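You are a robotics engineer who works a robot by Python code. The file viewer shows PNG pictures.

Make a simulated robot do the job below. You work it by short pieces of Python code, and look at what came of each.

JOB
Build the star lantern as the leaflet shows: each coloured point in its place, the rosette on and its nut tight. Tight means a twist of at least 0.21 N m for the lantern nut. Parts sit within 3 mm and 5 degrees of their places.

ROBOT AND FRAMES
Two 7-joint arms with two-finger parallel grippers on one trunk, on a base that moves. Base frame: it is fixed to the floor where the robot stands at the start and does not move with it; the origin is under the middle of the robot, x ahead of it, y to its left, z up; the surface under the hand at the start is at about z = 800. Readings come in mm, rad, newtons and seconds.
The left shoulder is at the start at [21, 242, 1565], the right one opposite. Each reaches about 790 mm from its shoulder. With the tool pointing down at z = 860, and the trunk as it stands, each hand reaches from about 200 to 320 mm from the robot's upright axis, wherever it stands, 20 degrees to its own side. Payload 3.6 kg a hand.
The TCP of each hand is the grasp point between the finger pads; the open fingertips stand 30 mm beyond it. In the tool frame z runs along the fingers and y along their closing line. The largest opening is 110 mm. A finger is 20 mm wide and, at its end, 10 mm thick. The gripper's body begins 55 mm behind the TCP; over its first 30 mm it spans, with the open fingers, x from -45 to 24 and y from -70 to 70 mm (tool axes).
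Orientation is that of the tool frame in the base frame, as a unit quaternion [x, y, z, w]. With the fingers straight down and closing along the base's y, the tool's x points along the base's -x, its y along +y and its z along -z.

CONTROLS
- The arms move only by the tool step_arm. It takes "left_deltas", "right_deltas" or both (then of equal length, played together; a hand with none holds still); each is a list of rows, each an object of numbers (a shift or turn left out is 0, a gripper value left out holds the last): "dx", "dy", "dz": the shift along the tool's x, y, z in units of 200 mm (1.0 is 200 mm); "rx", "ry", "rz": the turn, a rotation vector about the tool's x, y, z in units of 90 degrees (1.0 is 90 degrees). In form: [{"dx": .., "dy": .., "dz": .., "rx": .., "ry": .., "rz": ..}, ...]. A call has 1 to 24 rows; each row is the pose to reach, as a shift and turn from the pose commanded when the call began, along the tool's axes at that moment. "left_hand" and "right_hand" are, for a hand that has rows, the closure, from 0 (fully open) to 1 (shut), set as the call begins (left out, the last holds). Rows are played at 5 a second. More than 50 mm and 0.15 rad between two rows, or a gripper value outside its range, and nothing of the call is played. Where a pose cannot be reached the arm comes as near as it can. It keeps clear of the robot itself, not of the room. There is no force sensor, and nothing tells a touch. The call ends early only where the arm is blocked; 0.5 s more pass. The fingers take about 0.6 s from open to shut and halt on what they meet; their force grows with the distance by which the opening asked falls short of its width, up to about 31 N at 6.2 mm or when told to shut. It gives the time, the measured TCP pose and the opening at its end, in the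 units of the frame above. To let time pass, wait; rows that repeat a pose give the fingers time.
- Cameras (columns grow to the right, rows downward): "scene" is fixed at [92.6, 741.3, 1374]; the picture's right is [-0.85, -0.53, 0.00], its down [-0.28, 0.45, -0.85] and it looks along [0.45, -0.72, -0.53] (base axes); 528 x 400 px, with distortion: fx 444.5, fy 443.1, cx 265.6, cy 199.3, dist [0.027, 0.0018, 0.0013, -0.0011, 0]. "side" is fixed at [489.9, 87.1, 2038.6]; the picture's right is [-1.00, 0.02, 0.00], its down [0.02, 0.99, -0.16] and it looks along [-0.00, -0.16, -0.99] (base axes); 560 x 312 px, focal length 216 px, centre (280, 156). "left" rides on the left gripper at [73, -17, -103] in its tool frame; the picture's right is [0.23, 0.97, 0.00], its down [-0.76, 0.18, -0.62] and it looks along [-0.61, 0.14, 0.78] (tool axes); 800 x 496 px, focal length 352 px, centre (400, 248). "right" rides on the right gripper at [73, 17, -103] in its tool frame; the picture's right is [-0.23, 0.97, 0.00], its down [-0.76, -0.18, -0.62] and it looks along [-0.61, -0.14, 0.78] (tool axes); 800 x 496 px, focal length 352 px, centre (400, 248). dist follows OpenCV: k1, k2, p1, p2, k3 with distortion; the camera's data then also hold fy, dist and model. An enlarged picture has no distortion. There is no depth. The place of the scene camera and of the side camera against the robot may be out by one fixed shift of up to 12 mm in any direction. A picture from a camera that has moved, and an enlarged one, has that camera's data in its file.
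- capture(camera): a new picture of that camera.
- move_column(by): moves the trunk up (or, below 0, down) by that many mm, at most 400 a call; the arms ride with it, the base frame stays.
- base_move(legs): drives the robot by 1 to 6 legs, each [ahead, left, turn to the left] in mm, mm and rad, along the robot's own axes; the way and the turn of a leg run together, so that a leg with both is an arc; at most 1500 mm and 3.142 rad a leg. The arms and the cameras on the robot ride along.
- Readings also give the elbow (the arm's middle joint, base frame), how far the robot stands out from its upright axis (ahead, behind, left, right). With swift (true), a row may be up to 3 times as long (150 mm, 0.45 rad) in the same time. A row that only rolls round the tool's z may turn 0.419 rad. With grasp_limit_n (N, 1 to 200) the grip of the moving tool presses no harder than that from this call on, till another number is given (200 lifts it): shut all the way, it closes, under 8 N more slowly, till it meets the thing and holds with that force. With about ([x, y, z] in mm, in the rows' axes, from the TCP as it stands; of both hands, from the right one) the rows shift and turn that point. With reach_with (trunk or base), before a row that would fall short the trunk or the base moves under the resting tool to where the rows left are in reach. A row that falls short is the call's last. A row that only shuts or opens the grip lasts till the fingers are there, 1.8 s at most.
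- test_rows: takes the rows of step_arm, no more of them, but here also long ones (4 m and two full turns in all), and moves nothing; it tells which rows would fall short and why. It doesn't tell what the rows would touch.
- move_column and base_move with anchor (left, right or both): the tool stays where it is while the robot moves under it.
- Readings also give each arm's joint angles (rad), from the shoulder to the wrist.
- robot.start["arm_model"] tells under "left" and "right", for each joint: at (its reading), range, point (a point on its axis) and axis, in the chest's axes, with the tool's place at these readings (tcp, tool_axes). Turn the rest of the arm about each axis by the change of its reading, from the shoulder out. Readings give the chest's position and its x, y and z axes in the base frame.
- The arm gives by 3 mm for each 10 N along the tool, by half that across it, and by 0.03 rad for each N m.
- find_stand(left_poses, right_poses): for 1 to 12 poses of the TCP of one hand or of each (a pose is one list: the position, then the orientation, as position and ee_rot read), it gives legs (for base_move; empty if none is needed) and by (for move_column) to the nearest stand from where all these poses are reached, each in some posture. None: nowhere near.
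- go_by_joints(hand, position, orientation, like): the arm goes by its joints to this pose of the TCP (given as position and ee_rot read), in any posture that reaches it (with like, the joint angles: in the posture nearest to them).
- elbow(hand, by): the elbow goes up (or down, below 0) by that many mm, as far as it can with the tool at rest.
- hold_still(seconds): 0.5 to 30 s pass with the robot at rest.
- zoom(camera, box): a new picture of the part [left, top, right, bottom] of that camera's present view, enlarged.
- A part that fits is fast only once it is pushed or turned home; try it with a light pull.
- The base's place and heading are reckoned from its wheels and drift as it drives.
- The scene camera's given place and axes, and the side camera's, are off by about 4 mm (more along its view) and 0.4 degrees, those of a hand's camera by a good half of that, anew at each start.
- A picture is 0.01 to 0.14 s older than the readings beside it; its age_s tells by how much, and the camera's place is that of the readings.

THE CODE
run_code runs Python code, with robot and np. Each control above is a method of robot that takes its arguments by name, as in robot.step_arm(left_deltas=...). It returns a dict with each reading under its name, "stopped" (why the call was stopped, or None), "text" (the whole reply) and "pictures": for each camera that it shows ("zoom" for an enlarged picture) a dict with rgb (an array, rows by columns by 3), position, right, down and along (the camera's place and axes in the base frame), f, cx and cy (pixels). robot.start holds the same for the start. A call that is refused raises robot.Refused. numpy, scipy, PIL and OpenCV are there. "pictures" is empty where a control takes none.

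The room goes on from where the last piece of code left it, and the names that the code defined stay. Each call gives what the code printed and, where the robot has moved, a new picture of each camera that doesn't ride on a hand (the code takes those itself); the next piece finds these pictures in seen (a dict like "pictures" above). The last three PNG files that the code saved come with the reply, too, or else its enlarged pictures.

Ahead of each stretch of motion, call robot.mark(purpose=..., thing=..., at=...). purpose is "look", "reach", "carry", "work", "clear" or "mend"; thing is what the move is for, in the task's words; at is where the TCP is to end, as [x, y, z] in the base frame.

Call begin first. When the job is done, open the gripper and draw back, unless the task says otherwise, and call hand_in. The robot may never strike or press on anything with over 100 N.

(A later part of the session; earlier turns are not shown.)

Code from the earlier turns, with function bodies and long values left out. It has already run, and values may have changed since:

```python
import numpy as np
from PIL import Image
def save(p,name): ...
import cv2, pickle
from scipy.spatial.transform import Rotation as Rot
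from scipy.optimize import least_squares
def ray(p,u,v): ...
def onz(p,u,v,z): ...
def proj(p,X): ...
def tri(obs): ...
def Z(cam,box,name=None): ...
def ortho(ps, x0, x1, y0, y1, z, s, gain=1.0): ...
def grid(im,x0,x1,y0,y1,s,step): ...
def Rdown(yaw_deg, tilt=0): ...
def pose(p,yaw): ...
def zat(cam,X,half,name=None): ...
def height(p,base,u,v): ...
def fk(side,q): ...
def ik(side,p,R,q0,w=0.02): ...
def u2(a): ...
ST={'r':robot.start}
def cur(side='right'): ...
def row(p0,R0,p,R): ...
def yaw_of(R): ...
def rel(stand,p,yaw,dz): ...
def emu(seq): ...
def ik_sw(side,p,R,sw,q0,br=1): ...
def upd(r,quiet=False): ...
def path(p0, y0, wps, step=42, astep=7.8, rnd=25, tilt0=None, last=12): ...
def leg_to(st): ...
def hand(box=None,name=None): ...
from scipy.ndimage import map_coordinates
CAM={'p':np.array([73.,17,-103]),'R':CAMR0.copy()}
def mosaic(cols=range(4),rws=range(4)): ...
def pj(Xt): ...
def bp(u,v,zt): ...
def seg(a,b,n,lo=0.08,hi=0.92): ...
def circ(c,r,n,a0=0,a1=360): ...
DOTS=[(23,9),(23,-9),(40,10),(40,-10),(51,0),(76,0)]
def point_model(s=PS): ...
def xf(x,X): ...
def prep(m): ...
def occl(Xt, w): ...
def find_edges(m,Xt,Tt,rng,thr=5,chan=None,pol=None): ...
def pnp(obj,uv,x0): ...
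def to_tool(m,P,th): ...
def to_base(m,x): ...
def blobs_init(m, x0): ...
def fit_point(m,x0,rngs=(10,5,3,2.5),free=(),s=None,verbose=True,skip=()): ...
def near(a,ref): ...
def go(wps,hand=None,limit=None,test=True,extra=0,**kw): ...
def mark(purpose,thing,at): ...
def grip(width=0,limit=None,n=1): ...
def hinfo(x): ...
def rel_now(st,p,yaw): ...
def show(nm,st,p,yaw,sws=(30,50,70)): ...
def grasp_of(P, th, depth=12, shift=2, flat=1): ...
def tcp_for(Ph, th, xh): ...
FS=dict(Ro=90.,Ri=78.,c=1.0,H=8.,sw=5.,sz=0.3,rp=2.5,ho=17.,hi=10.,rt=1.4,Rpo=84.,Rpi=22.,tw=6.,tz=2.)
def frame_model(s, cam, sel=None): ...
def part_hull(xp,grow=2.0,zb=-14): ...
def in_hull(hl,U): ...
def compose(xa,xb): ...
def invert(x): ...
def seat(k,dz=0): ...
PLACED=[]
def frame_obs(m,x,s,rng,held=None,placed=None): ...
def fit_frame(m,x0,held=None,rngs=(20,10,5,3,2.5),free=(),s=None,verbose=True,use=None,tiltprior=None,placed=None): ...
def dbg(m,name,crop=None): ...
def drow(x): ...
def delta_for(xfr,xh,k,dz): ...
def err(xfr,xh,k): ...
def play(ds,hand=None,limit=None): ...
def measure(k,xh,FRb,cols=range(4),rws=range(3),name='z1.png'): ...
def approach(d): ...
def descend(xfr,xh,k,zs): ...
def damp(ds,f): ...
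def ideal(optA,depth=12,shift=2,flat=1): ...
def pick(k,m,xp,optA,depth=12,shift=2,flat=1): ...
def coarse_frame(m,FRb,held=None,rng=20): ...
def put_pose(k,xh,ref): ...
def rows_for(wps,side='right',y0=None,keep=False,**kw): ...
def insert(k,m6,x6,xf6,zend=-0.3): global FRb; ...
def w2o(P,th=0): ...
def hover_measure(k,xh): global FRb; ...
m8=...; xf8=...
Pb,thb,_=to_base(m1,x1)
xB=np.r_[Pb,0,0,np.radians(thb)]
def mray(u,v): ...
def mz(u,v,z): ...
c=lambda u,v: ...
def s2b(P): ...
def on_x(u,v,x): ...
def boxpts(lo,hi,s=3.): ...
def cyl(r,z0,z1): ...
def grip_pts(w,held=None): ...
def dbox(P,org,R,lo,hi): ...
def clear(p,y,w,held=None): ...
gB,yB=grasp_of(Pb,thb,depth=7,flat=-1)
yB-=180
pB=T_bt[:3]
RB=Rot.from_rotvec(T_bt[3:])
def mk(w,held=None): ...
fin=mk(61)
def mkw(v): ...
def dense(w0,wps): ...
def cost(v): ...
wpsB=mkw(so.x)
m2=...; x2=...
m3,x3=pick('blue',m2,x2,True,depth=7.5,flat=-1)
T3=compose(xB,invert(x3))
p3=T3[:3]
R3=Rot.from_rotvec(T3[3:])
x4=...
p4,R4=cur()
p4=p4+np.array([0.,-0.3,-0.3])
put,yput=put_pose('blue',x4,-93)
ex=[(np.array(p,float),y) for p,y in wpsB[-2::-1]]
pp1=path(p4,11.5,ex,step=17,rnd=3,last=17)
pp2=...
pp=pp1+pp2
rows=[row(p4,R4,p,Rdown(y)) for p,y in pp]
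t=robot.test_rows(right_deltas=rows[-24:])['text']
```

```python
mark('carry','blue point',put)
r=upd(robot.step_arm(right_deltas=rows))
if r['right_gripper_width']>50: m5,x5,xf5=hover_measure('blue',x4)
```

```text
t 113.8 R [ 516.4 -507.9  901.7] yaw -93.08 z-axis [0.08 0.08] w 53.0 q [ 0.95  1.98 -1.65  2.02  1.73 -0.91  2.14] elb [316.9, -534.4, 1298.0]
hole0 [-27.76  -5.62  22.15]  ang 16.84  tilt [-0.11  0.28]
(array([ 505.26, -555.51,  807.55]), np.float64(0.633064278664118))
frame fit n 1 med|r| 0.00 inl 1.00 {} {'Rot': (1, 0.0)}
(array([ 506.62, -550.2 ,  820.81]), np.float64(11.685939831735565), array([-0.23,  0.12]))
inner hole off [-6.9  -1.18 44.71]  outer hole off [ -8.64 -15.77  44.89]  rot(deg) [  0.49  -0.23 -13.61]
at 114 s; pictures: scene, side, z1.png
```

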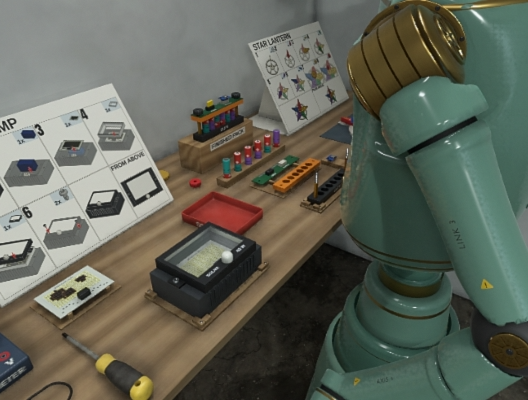

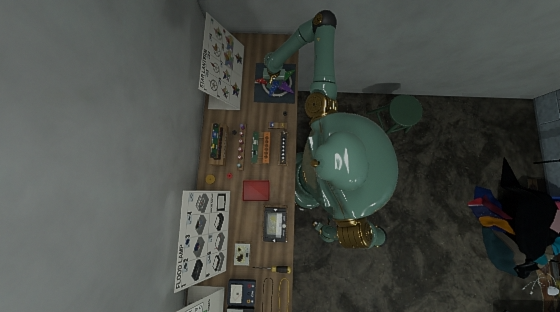

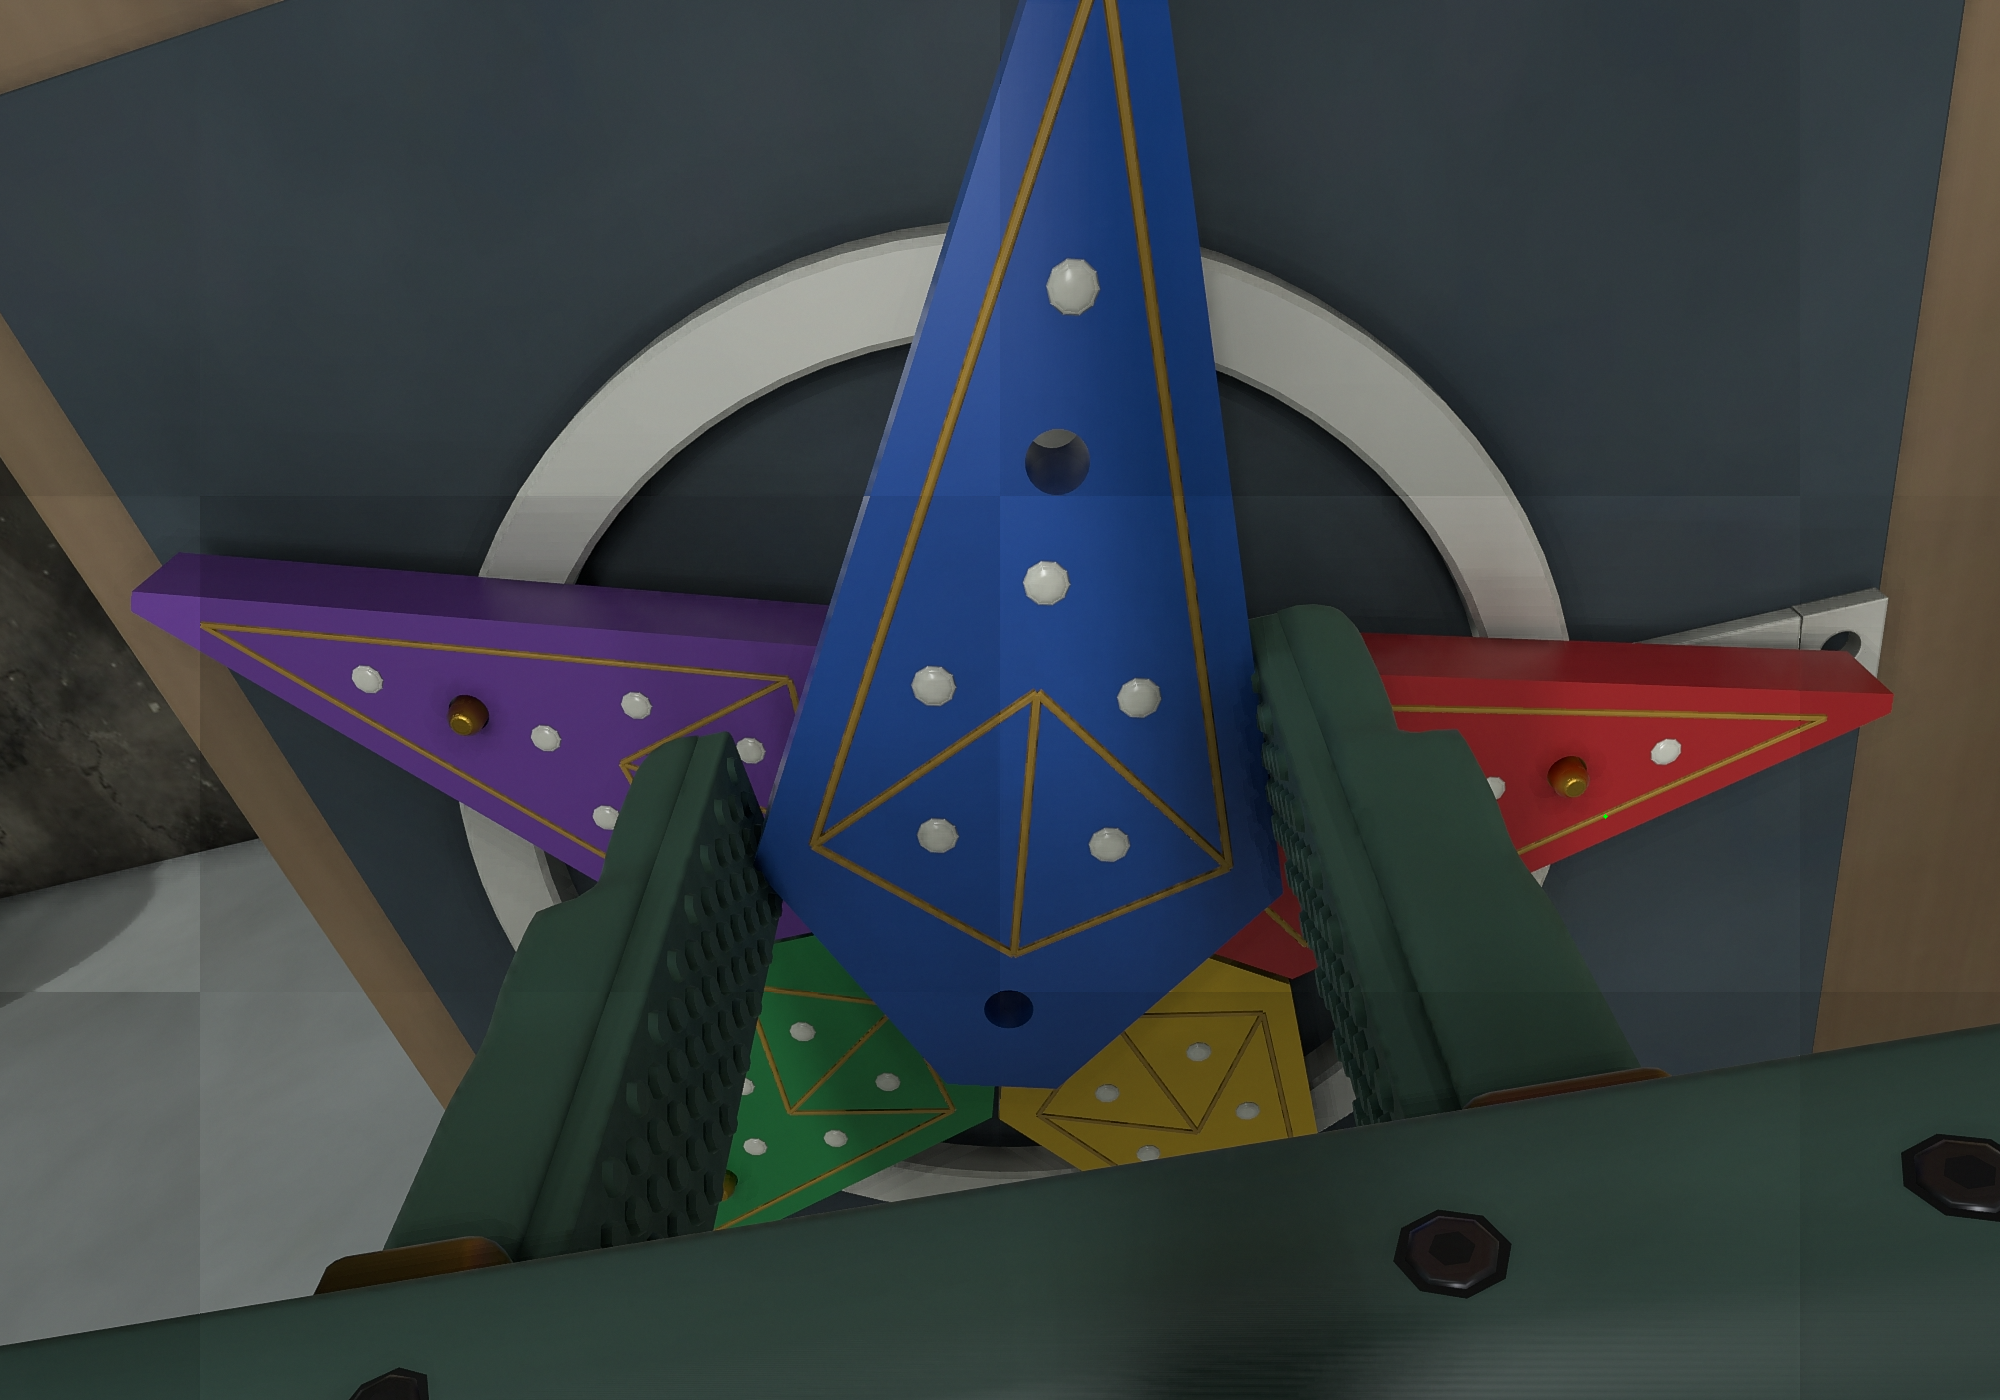

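```python
OFFS=dict(red=(-0.1,0.0,0.14),yellow=(0.3,0.2,0),green=(-0.16,-0.14,0.13),purple=(-0.02,0.25,-0.12),blue=(0,0,0))
def seat_act(k): o=OFFS[k]; return compose(seat(k),np.r_[o[0],o[1],0,0,0,np.radians(o[2])])
def star_pts():
    X,Tn,L=point_model(); keep=~np.isin(L,['h1','e0','e4','e2']); Xs=[];Ts=[];Ls=[]
    for k in PLACED:
        s_=seat_act(k); Xs.append(xf(s_,X[keep])); Ts.append(Rot.from_rotvec(s_[3:]).apply(Tn[keep])); Ls+=[k]*keep.sum()
    return np.vstack(Xs),np.vstack(Ts),np.array(Ls)
def coarse_star(m,FRb,held=None,rng=12):
    I=m['rgb'].astype(np.float32).min(2); I=np.sqrt(I); W=cv2.GaussianBlur(I,(0,0),6)-cv2.GaussianBlur(I,(0,0),20)
    D=np.vstack([xf(seat(k),np.array([(*d,0) for d in DOTS],float)) for k in PLACED]); x0=to_tool(m,*FRb)
    Xt=xf(x0,D);U=pj(Xt); ok=~occl(Xt,m['w'])&(U[:,1]>20)&(U[:,1]<1400)
    if held is not None: ok&=~in_hull(held if held.ndim>1 else part_hull(held),U)
    D=D[ok]; g=np.stack(np.meshgrid(np.arange(-rng,rng+.1,.6),np.arange(-rng,rng+.1,.6),[-1.5,0,1.5]),-1).reshape(-1,3); best=(-1e9,)
    for t in np.arange(-3,3.1,.4):
        xa=compose(x0,np.r_[0,0,0,0,0,np.radians(t)]); U=pj((xf(xa,D)[None]+g[:,None]).reshape(-1,3))
        sc=np.clip(map_coordinates(W,[U[:,1],U[:,0]],order=1),-1,3).reshape(len(g),-1).sum(1); i=sc.argmax()
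        if sc[i]>best[0]: best=(sc[i],xa+np.r_[g[i],0,0,0])
    return best[1]
def fit_star(m,x0,held=None,rngs=(8,6,4,3,3),extra_hulls=()):
    x=np.array(x0,float); Xs,Ts,Ls=star_pts(); n0=Rot.from_rotvec(x0[3:]).apply([0,0,1])
    for rng in rngs:
        cam,Q,N,ok,L,peg=frame_obs(m,x,FS,rng,held); X=frame_model(FS,cam)[0]
        Xt=xf(x,Xs); Q2,N2,ok2=find_edges(m,Xt,Rot.from_rotvec(x[3:]).apply(Ts),rng); ok2&=~occl(Xt,m['w'])&(((Xt-CAM['p'])@CAM['R'][2])>20)
        if held is not None: ok2&=~in_hull(held if held.ndim>1 else part_hull(held),pj(Xt))
        for h in extra_hulls: ok2&=~in_hull(h,pj(Xt))
        XX=np.r_[X[ok],Xs[ok2]];QQ=np.r_[Q[ok],Q2[ok2]];NN=np.r_[N[ok],N2[ok2]]; w=np.r_[np.full(ok.sum(),1.5),np.ones(ok2.sum())]; LL=np.r_[['ring']*ok.sum(),Ls[ok2]]
        f=lambda v:np.r_[((pj(xf(v,XX))-QQ)*NN).sum(1)*w,(Rot.from_rotvec(v[3:6]).apply([0,0,1])-n0)[:2]*(1500 if rng>5 else 100)]
        so=least_squares(f,x,loss='soft_l1' if rng>5 else 'cauchy',f_scale=max(1.0,rng/4),x_scale=[1,1,1,.02,.02,.02]); x=so.x
    res=so.fun[:-2]/w; m['dbg']=(QQ,res); print('star fit',{str(l):(int((LL==l).sum()),round(float(np.median(np.abs(res[LL==l]))),2)) for l in np.unique(LL)},to_base(m,x))
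    return x
FRb=to_base(m8,xf8)[:2]
xf5=fit_star(m5,coarse_star(m5,FRb,x5),x5); err(xf5,x5,'blue'); dbg(m5,'z1.png',(600,0,2600,1400)); FRb=to_base(m5,xf5)[:2]
```

```text
star fit {'green': (75, 0.2), 'purple': (126, 0.21), 'red': (63, 0.59), 'ring': (79, 0.46), 'yellow': (66, 0.34)} (array([ 504.19, -557.42,  808.23]), np.float64(-1.8729962061818843), array([ 0.01, -0.09]))
inner hole off [ 0.68  2.8  57.24]  outer hole off [ 0.68  2.74 57.3 ]  rot(deg) [ 0.21 -0.05 -0.05]
at 114 s; pictures: z1.png
```

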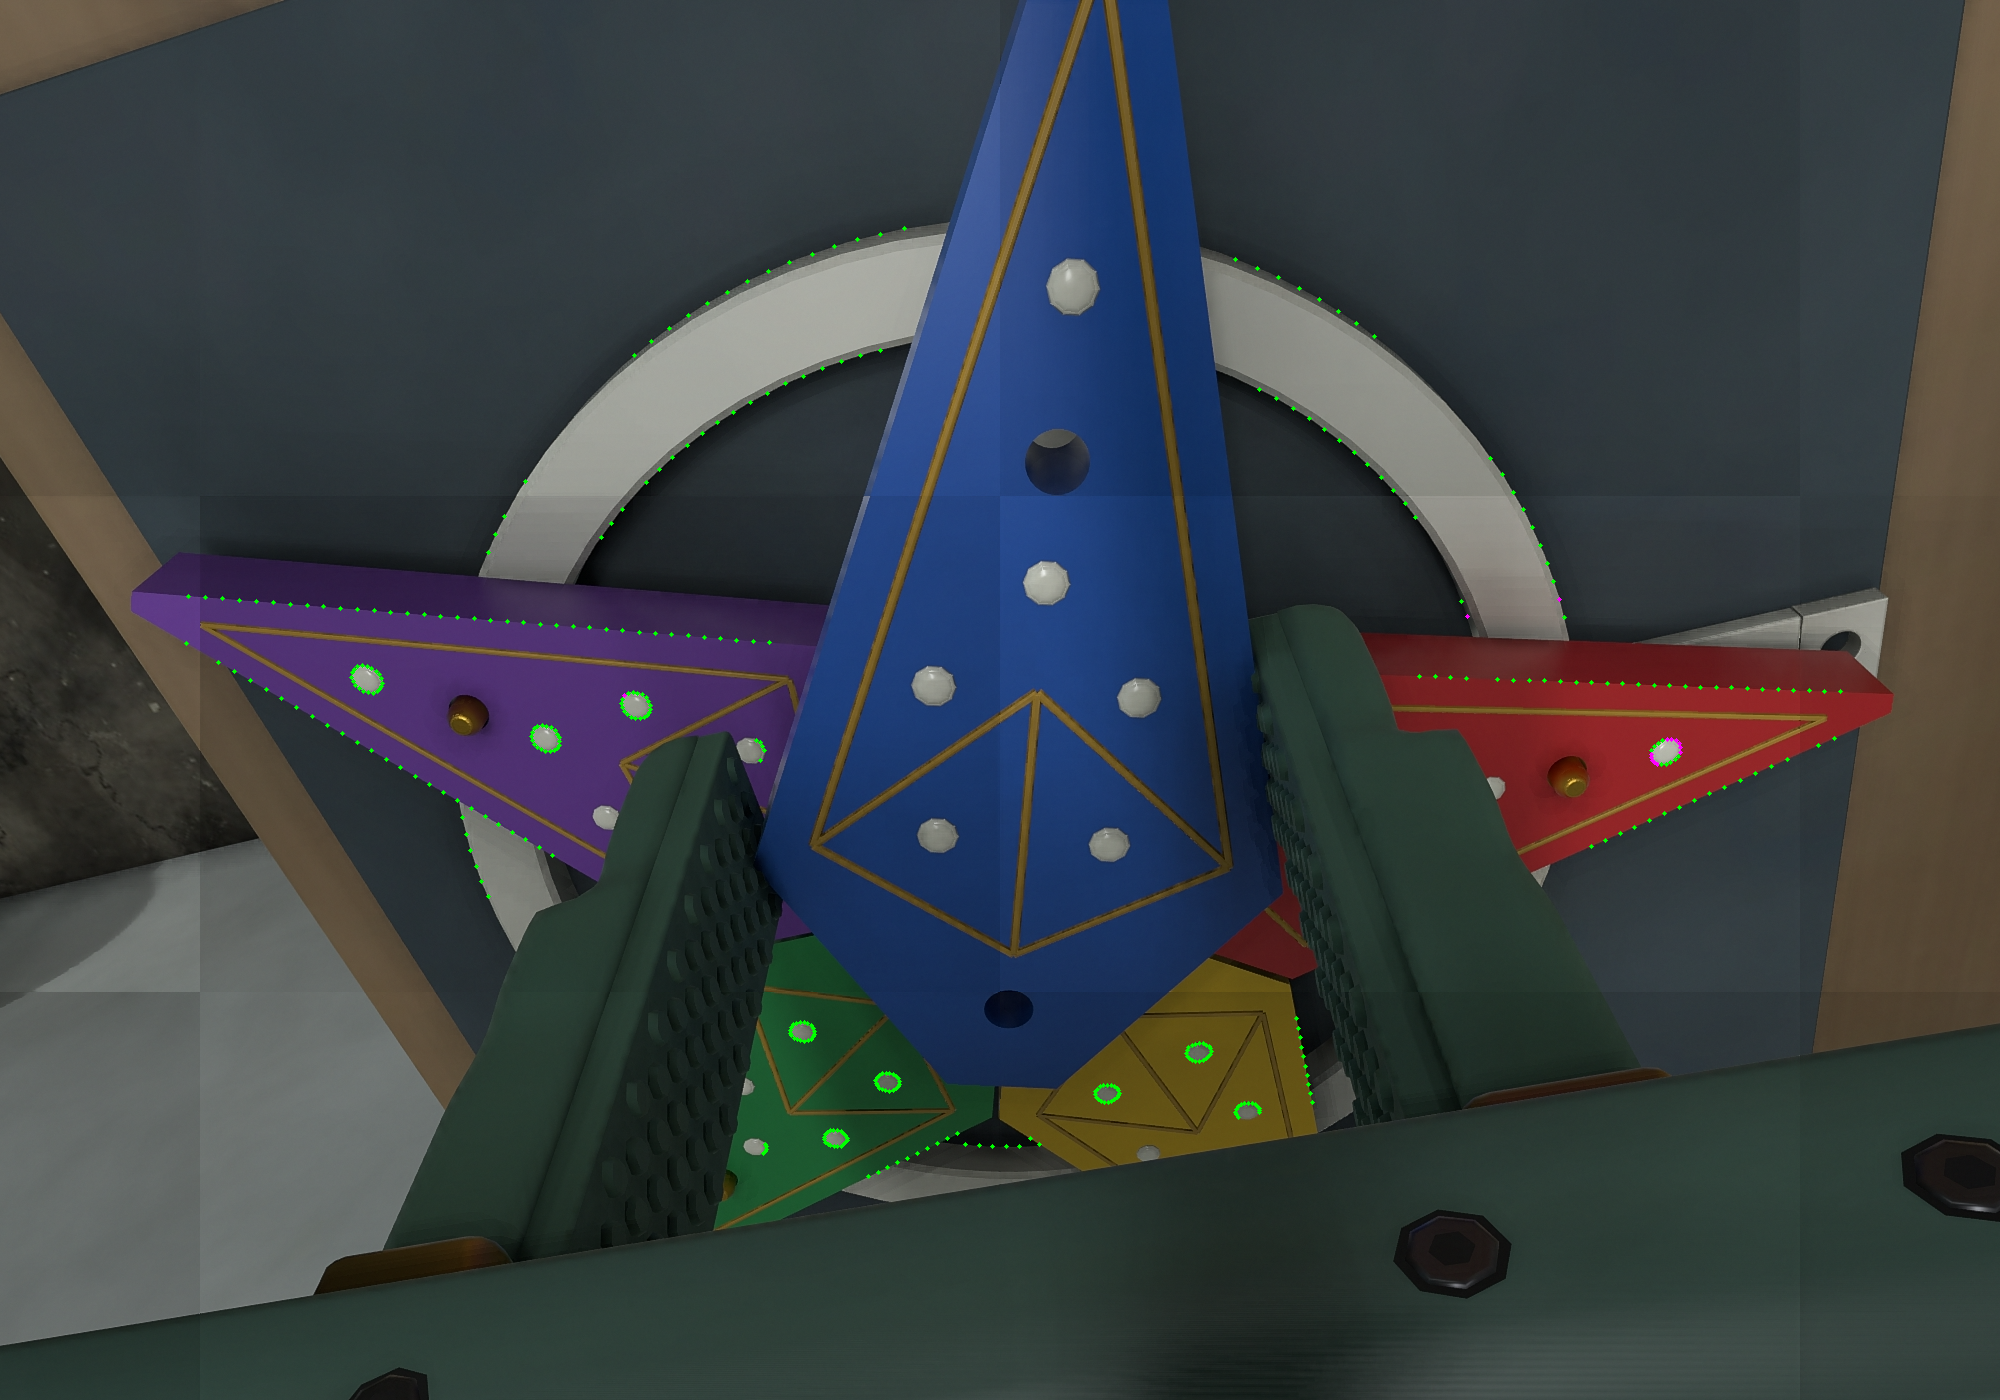

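```python
def measure(k,xh,FRb,cols=range(4),rws=range(3),name='z1.png'):
    m=mosaic(cols,rws); xh,_=fit_point(m,xh,rngs=(8,4,2.5),verbose=False,skip=('d5','d4'))
    xfr=fit_star(m,coarse_star(m,FRb,xh,rng=4),xh); Q,res=m['dbg']
    print('held',hinfo(xh)); o=err(xfr,xh,k)
    im=m['rgb'].copy()
    for (u,v),r_ in zip(Q,res): cv2.circle(im,(int(round(u)),int(round(v))),3,(0,255,0) if abs(r_)<1.5 else (255,0,255),-1)
    Image.fromarray(im[:1488]).resize((1600,744)).save(name)
    return m,xh,xfr
mark('carry','blue point',put_pose('blue',x5,-93)[0]+[0,0,8])
play(approach(delta_for(xf5,x5,'blue',21)))
m6,x6,xf6=measure('blue',x5,FRb); o=err(xf6,x6,'blue')
if np.abs(o[:,:2]).max()<1.2:
    FRb=to_base(m6,xf6)[:2]
    play(damp(descend(xf6,x6,'blue',[19.3,17.3,15.3]),0.8))
    m7,x7,xf7=measure('blue',x6,FRb)
```

```text
t 115.2 R [ 519.2 -510.1  865.3] yaw -93.00 z-axis [-0.08 -0.08] w 53.0 q [ 0.93  1.89 -1.71  1.95  1.66 -0.81  2.15] elb [336.8, -537.6, 1279.2]
star fit {'green': (34, 0.31), 'purple': (123, 0.27), 'red': (60, 0.33), 'ring': (83, 0.4), 'yellow': (16, 0.64)} (array([ 503.89, -558.28,  808.51]), np.float64(-1.8929536302828232), array([0.14, 0.16]))
held hole0 [-27.77  -5.62  22.14]  ang 16.84  tilt [-0.06  0.16]
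inner hole off [ 0.17 -0.59 20.78]  outer hole off [ 0.17 -0.53 20.9 ]  rot(deg) [ 0.15 -0.11  0.05]
inner hole off [ 0.17 -0.59 20.78]  outer hole off [ 0.17 -0.53 20.9 ]  rot(deg) [ 0.15 -0.11  0.05]
t 116.1 R [ 519.  -510.2  858.3] yaw -93.00 z-axis [ 0.23 -0.41] w 53.0 q [ 0.92  1.87 -1.72  1.94  1.63 -0.79  2.17] elb [339.6, -537.5, 1276.3]
star fit {'green': (26, 0.3), 'purple': (128, 0.26), 'red': (70, 0.34), 'ring': (84, 0.37), 'yellow': (3, 1.14)} (array([ 503.88, -558.76,  806.8 ]), np.float64(-1.959971870617516), array([-0.01,  0.16]))
held hole0 [-27.78  -5.63  22.15]  ang 16.84  tilt [-0.08  0.16]
inner hole off [ 0.36 -0.55 15.58]  outer hole off [ 0.36 -0.42 15.44]  rot(deg) [-0.12  0.13  0.12]
at 116 s; pictures: scene, side, z1.png
```

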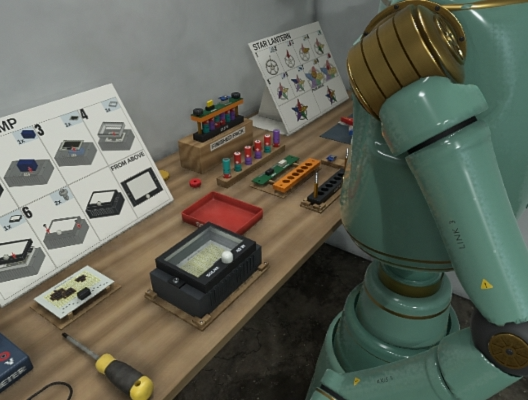

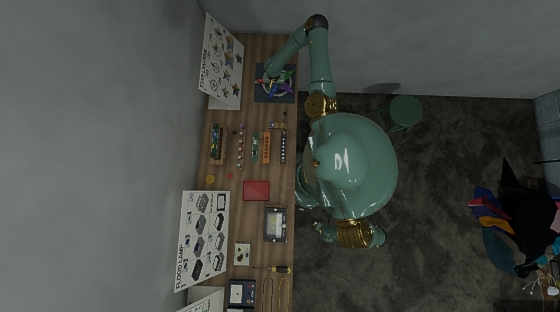

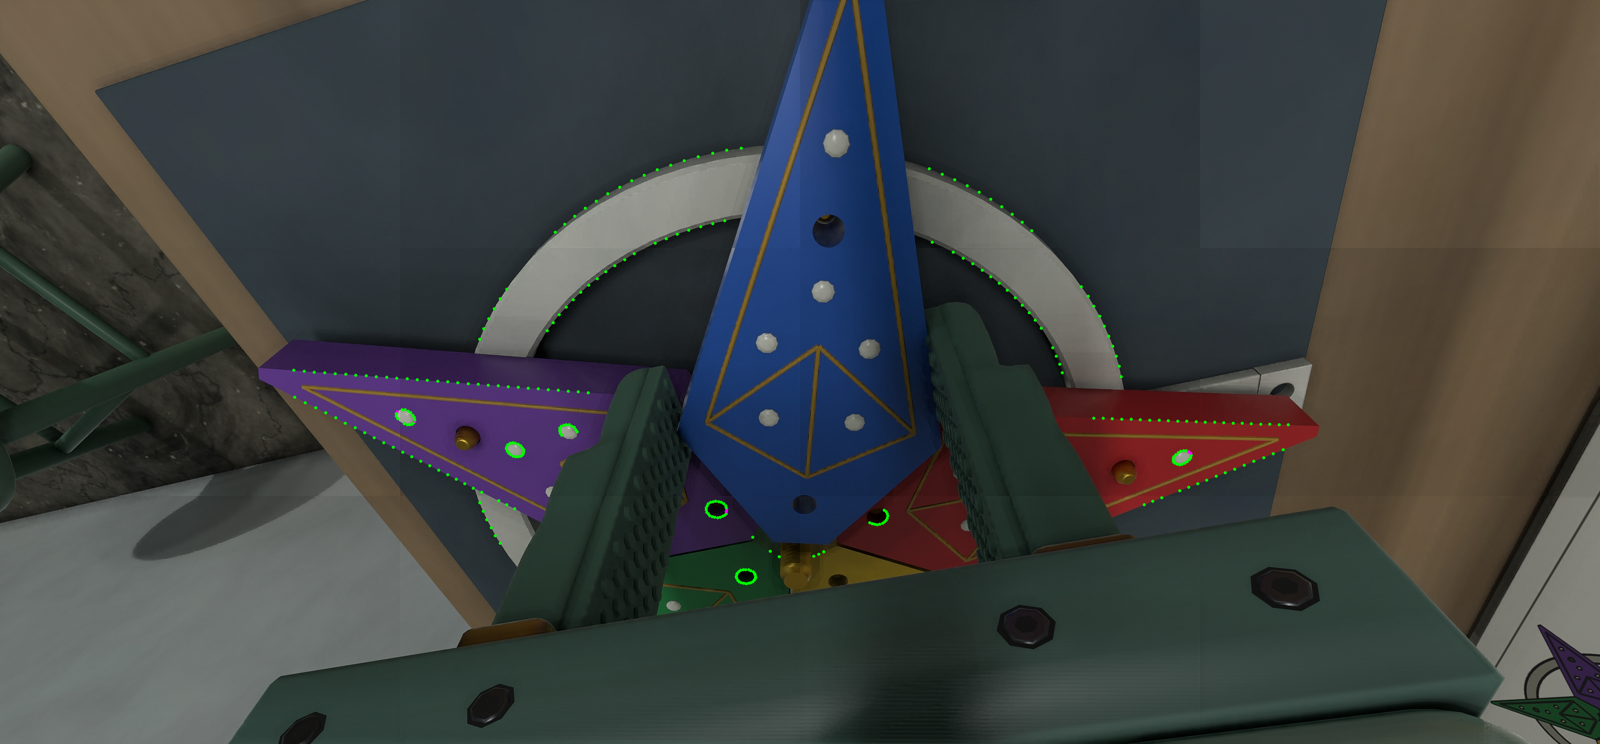

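```python
FRb=to_base(m7,xf7)[:2]
play(damp(descend(xf7,x7,'blue',[14.5,12.5,10.3,8.2]),0.8))
m8,x8,xf8=measure('blue',x7,FRb)
```

```text
t 117.0 R [ 518.8 -509.8  853.9] yaw -93.00 z-axis [ 0.31 -0.49] w 53.0 q [ 0.92  1.86 -1.73  1.93  1.61 -0.77  2.17] elb [341.5, -540.9, 1271.3]
star fit {'green': (8, 0.67), 'purple': (119, 0.68), 'red': (79, 0.36), 'ring': (85, 0.34), 'yellow': (6, 1.57)} (array([ 504.4 , -558.17,  808.27]), np.float64(-1.9081243460658075), array([0.04, 0.2 ]))
held hole0 [-27.78  -5.63  22.15]  ang 16.84  tilt [-0.08  0.16]
inner hole off [-0.09 -0.02  9.75]  outer hole off [-0.09  0.05  9.61]  rot(deg) [-0.26  0.13  0.07]
at 117 s; pictures: scene, side, z1.png
```

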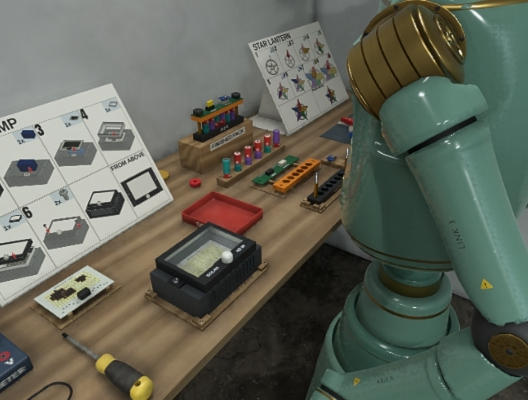

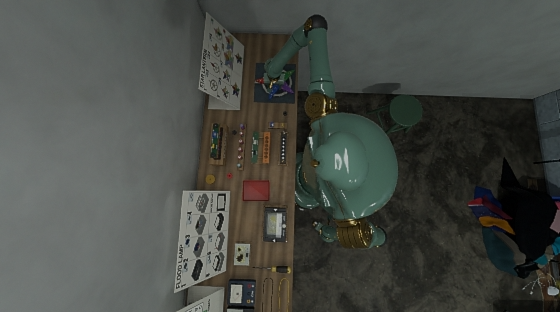

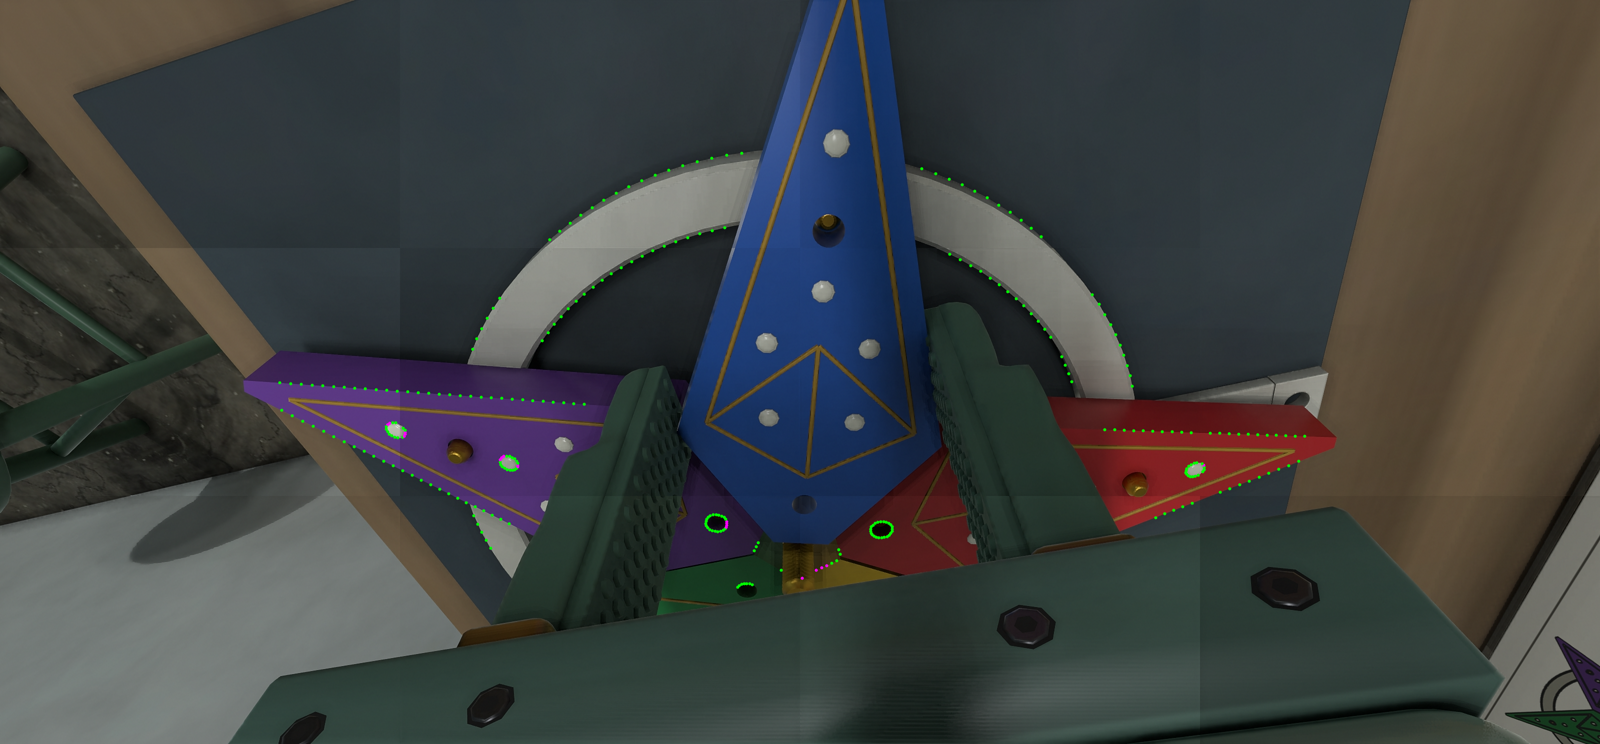

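```python
p0,R0=cur(); mark('clear','blue point',p0+[0,0,2])
play([np.r_[0,0,-1.8,0,0,0]],hand=60)
m9=mosaic(rws=range(3)); xf9=fit_star(m9,coarse_star(m9,FRb,x8,rng=4),x8)
x9,_=fit_point(m9,blobs_init(m9,compose(xf9,seat('blue',3))),skip=('d5','d4','h1')); err(xf9,x9,'blue')
Image.fromarray(m9['rgb'][:1488]).resize((1600,744)).save('z1.png')
```

```text
t 117.8 R [ 518.6 -508.9  855.2] yaw -92.92 z-axis [ 0.24 -0.09] w 60.3 q [ 0.92  1.86 -1.73  1.93  1.63 -0.77  2.16] elb [341.5, -540.9, 1271.3]
star fit {'green': (11, 0.36), 'purple': (91, 0.67), 'red': (103, 0.54), 'ring': (75, 0.25), 'yellow': (5, 1.12)} (array([ 503.74, -557.28,  808.67]), np.float64(-1.8524846909617034), array([ 0.01, -0.11]))
point fit n 205 med|r| 0.15 inl 1.00 {} {'d0': -0.2, 'd1': -0.2, 'd2': -0.2, 'd3': -0.3, 'e0': -0.2, 'e1': -0.0, 'e3': 0.1, 'e4': -0.1, 'e5': 0.2, 'h0': 0.1}
inner hole off [ 0.17 -0.18 -0.04]  outer hole off [ 0.17 -0.28 -0.3 ]  rot(deg) [-0.18  0.25 -0.09]
at 118 s; pictures: scene, side, z1.png
```

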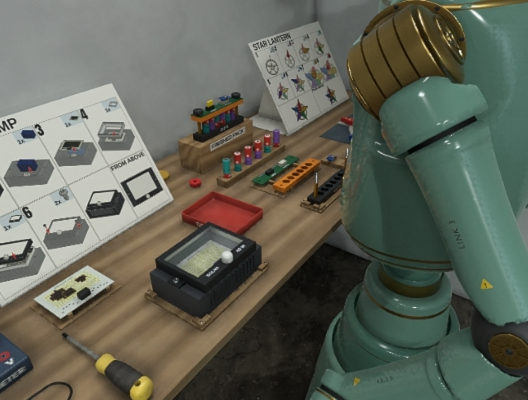

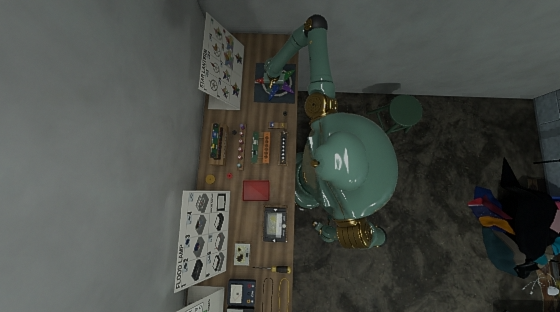

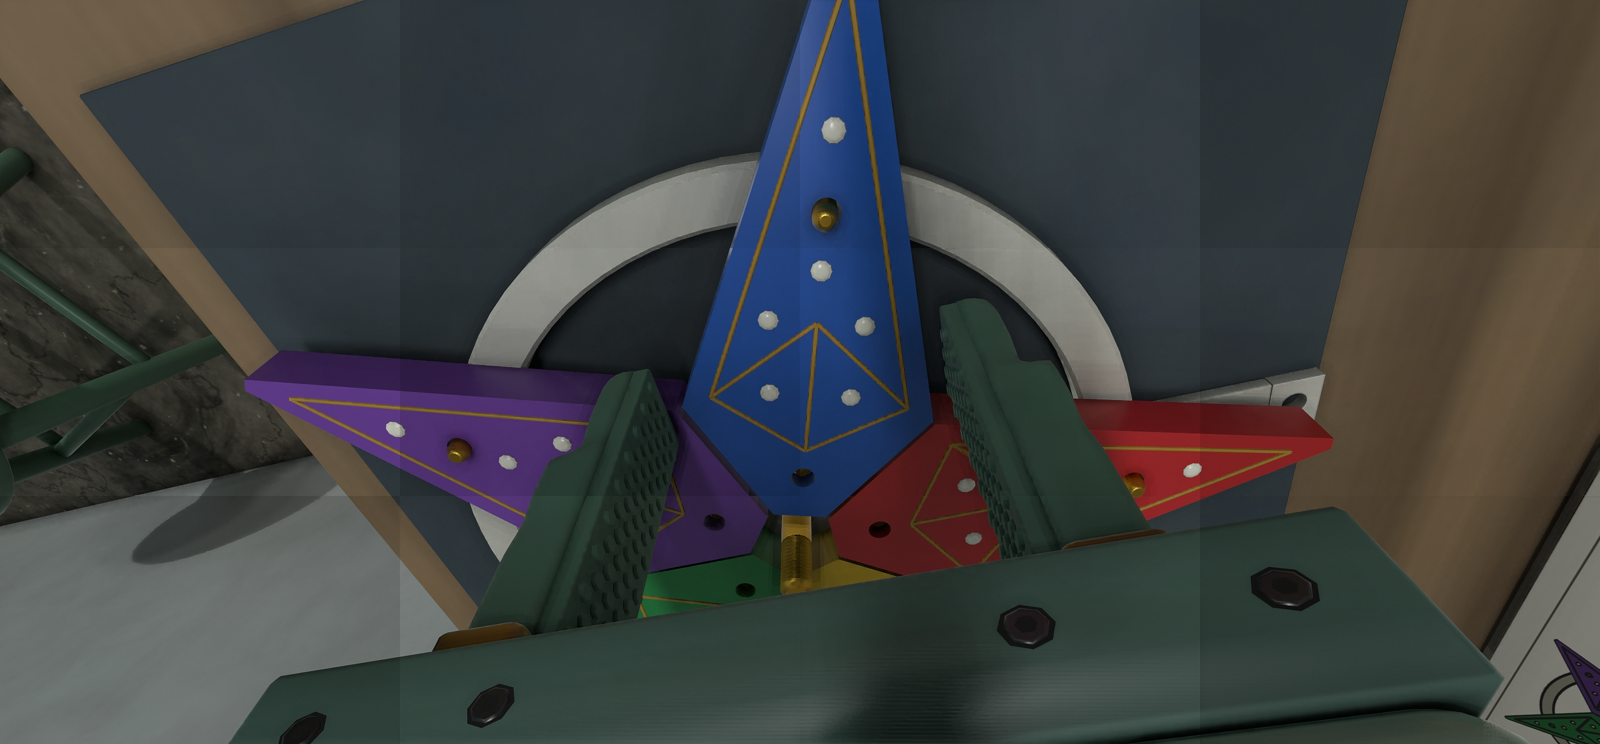

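```python
PLACED.append('blue'); OFFS['blue']=(0.17,-0.18,-0.09); FRb=to_base(m9,xf9)[:2]
Pr=w2o([883.75,18.06,810])[0]+[-1,-4,0]; Pn=w2o([774.9,0.7,812])[0]+[-1,-4,0]; print(Pr,Pn)
x_,y_,h_=ST['r']['robot x, y, heading']; F2=(x_,y_,np.degrees(h_)); R_=(x_,y_,39)
hv=np.array([752,18,940.]); q_,yy=rel_now(R_,hv,-2); print(q_,yy)
show('ros',R_,Pr+[0,0,22],-2,sws=(50,75))
p0,R0=cur()
qr,yr=rel_now(R_,Pr+[0,0,22],-2)
wps=[(p0+[0,0,62],-91),(q_,yy)]
rows=rows_for(wps,y0=-93,rnd=22,step=48,astep=8.3,last=14); print(len(rows),robot.test_rows(right_deltas=rows+[row(p0,R0,qr+[0,0,110],Rdown(yr)),row(p0,R0,qr,Rdown(yr))])['text'])
mark('reach','rosette',Pr+[0,0,22])
r=go(wps,y0=-93,rnd=22,step=48,astep=8.3,last=14,hand=68)
if r:
    r=upd(robot.base_move(legs=[[0.,0.,float(np.radians(39)-h_)]])); print(r['robot x, y, heading'])
    m1=mosaic(rws=(0,1,2)); Image.fromarray(m1['rgb'][:1488]).resize((1600,744)).save('z1.png')
    u,v=pj(to_tool(m1,Pr,0)[:3]).astype(int); print(u,v); Image.fromarray(m1['rgb'][v-200:v+200,u-250:u+250]).resize((1000,800),Image.BICUBIC).save('z2.png')
    u,v=pj(to_tool(m1,Pn,0)[:3]).astype(int); print(u,v); Image.fromarray(m1['rgb'][max(v-160,0):v+160,u-200:u+200]).resize((1000,800),Image.BICUBIC).save('z3.png')
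```

```text
[878.57  32.83 809.17] [770.26  12.35 811.17]
[ 705.33 -221.85  940.  ] -28.337632727608806
ros -2 sw 50 [ 0.83  0.6  -0.6   1.07  1.4  -1.87  1.45] err0.00 elb [ 549. -345. 1050.]
ros -2 sw 75 [ 1.03  0.74 -1.11  1.07  1.64 -1.61  1.46] err0.00 elb [ 566. -371. 1096.]
11 every row is in reach
11 rows
t 120.6 R [ 706.7 -221.6  938. ] yaw -28.60 z-axis [-0.33  0.08] w 68.2 q [ 1.17  1.08 -1.28  1.9   1.87 -1.81  2.08] elb [531.5, -448.5, 1160.4]
t 122.3 R [751.   24.8 938.4] yaw -1.49 z-axis [0. 0.] w 68.2 q [ 1.17  1.08 -1.28  1.9   1.87 -1.81  2.08] elb [702.0, -260.1, 1158.4]
[215.1, -8.4, 0.688]
1785 1029
1558 589
at 122 s; pictures: scene, side, z1.png, z2.png, z3.png
```

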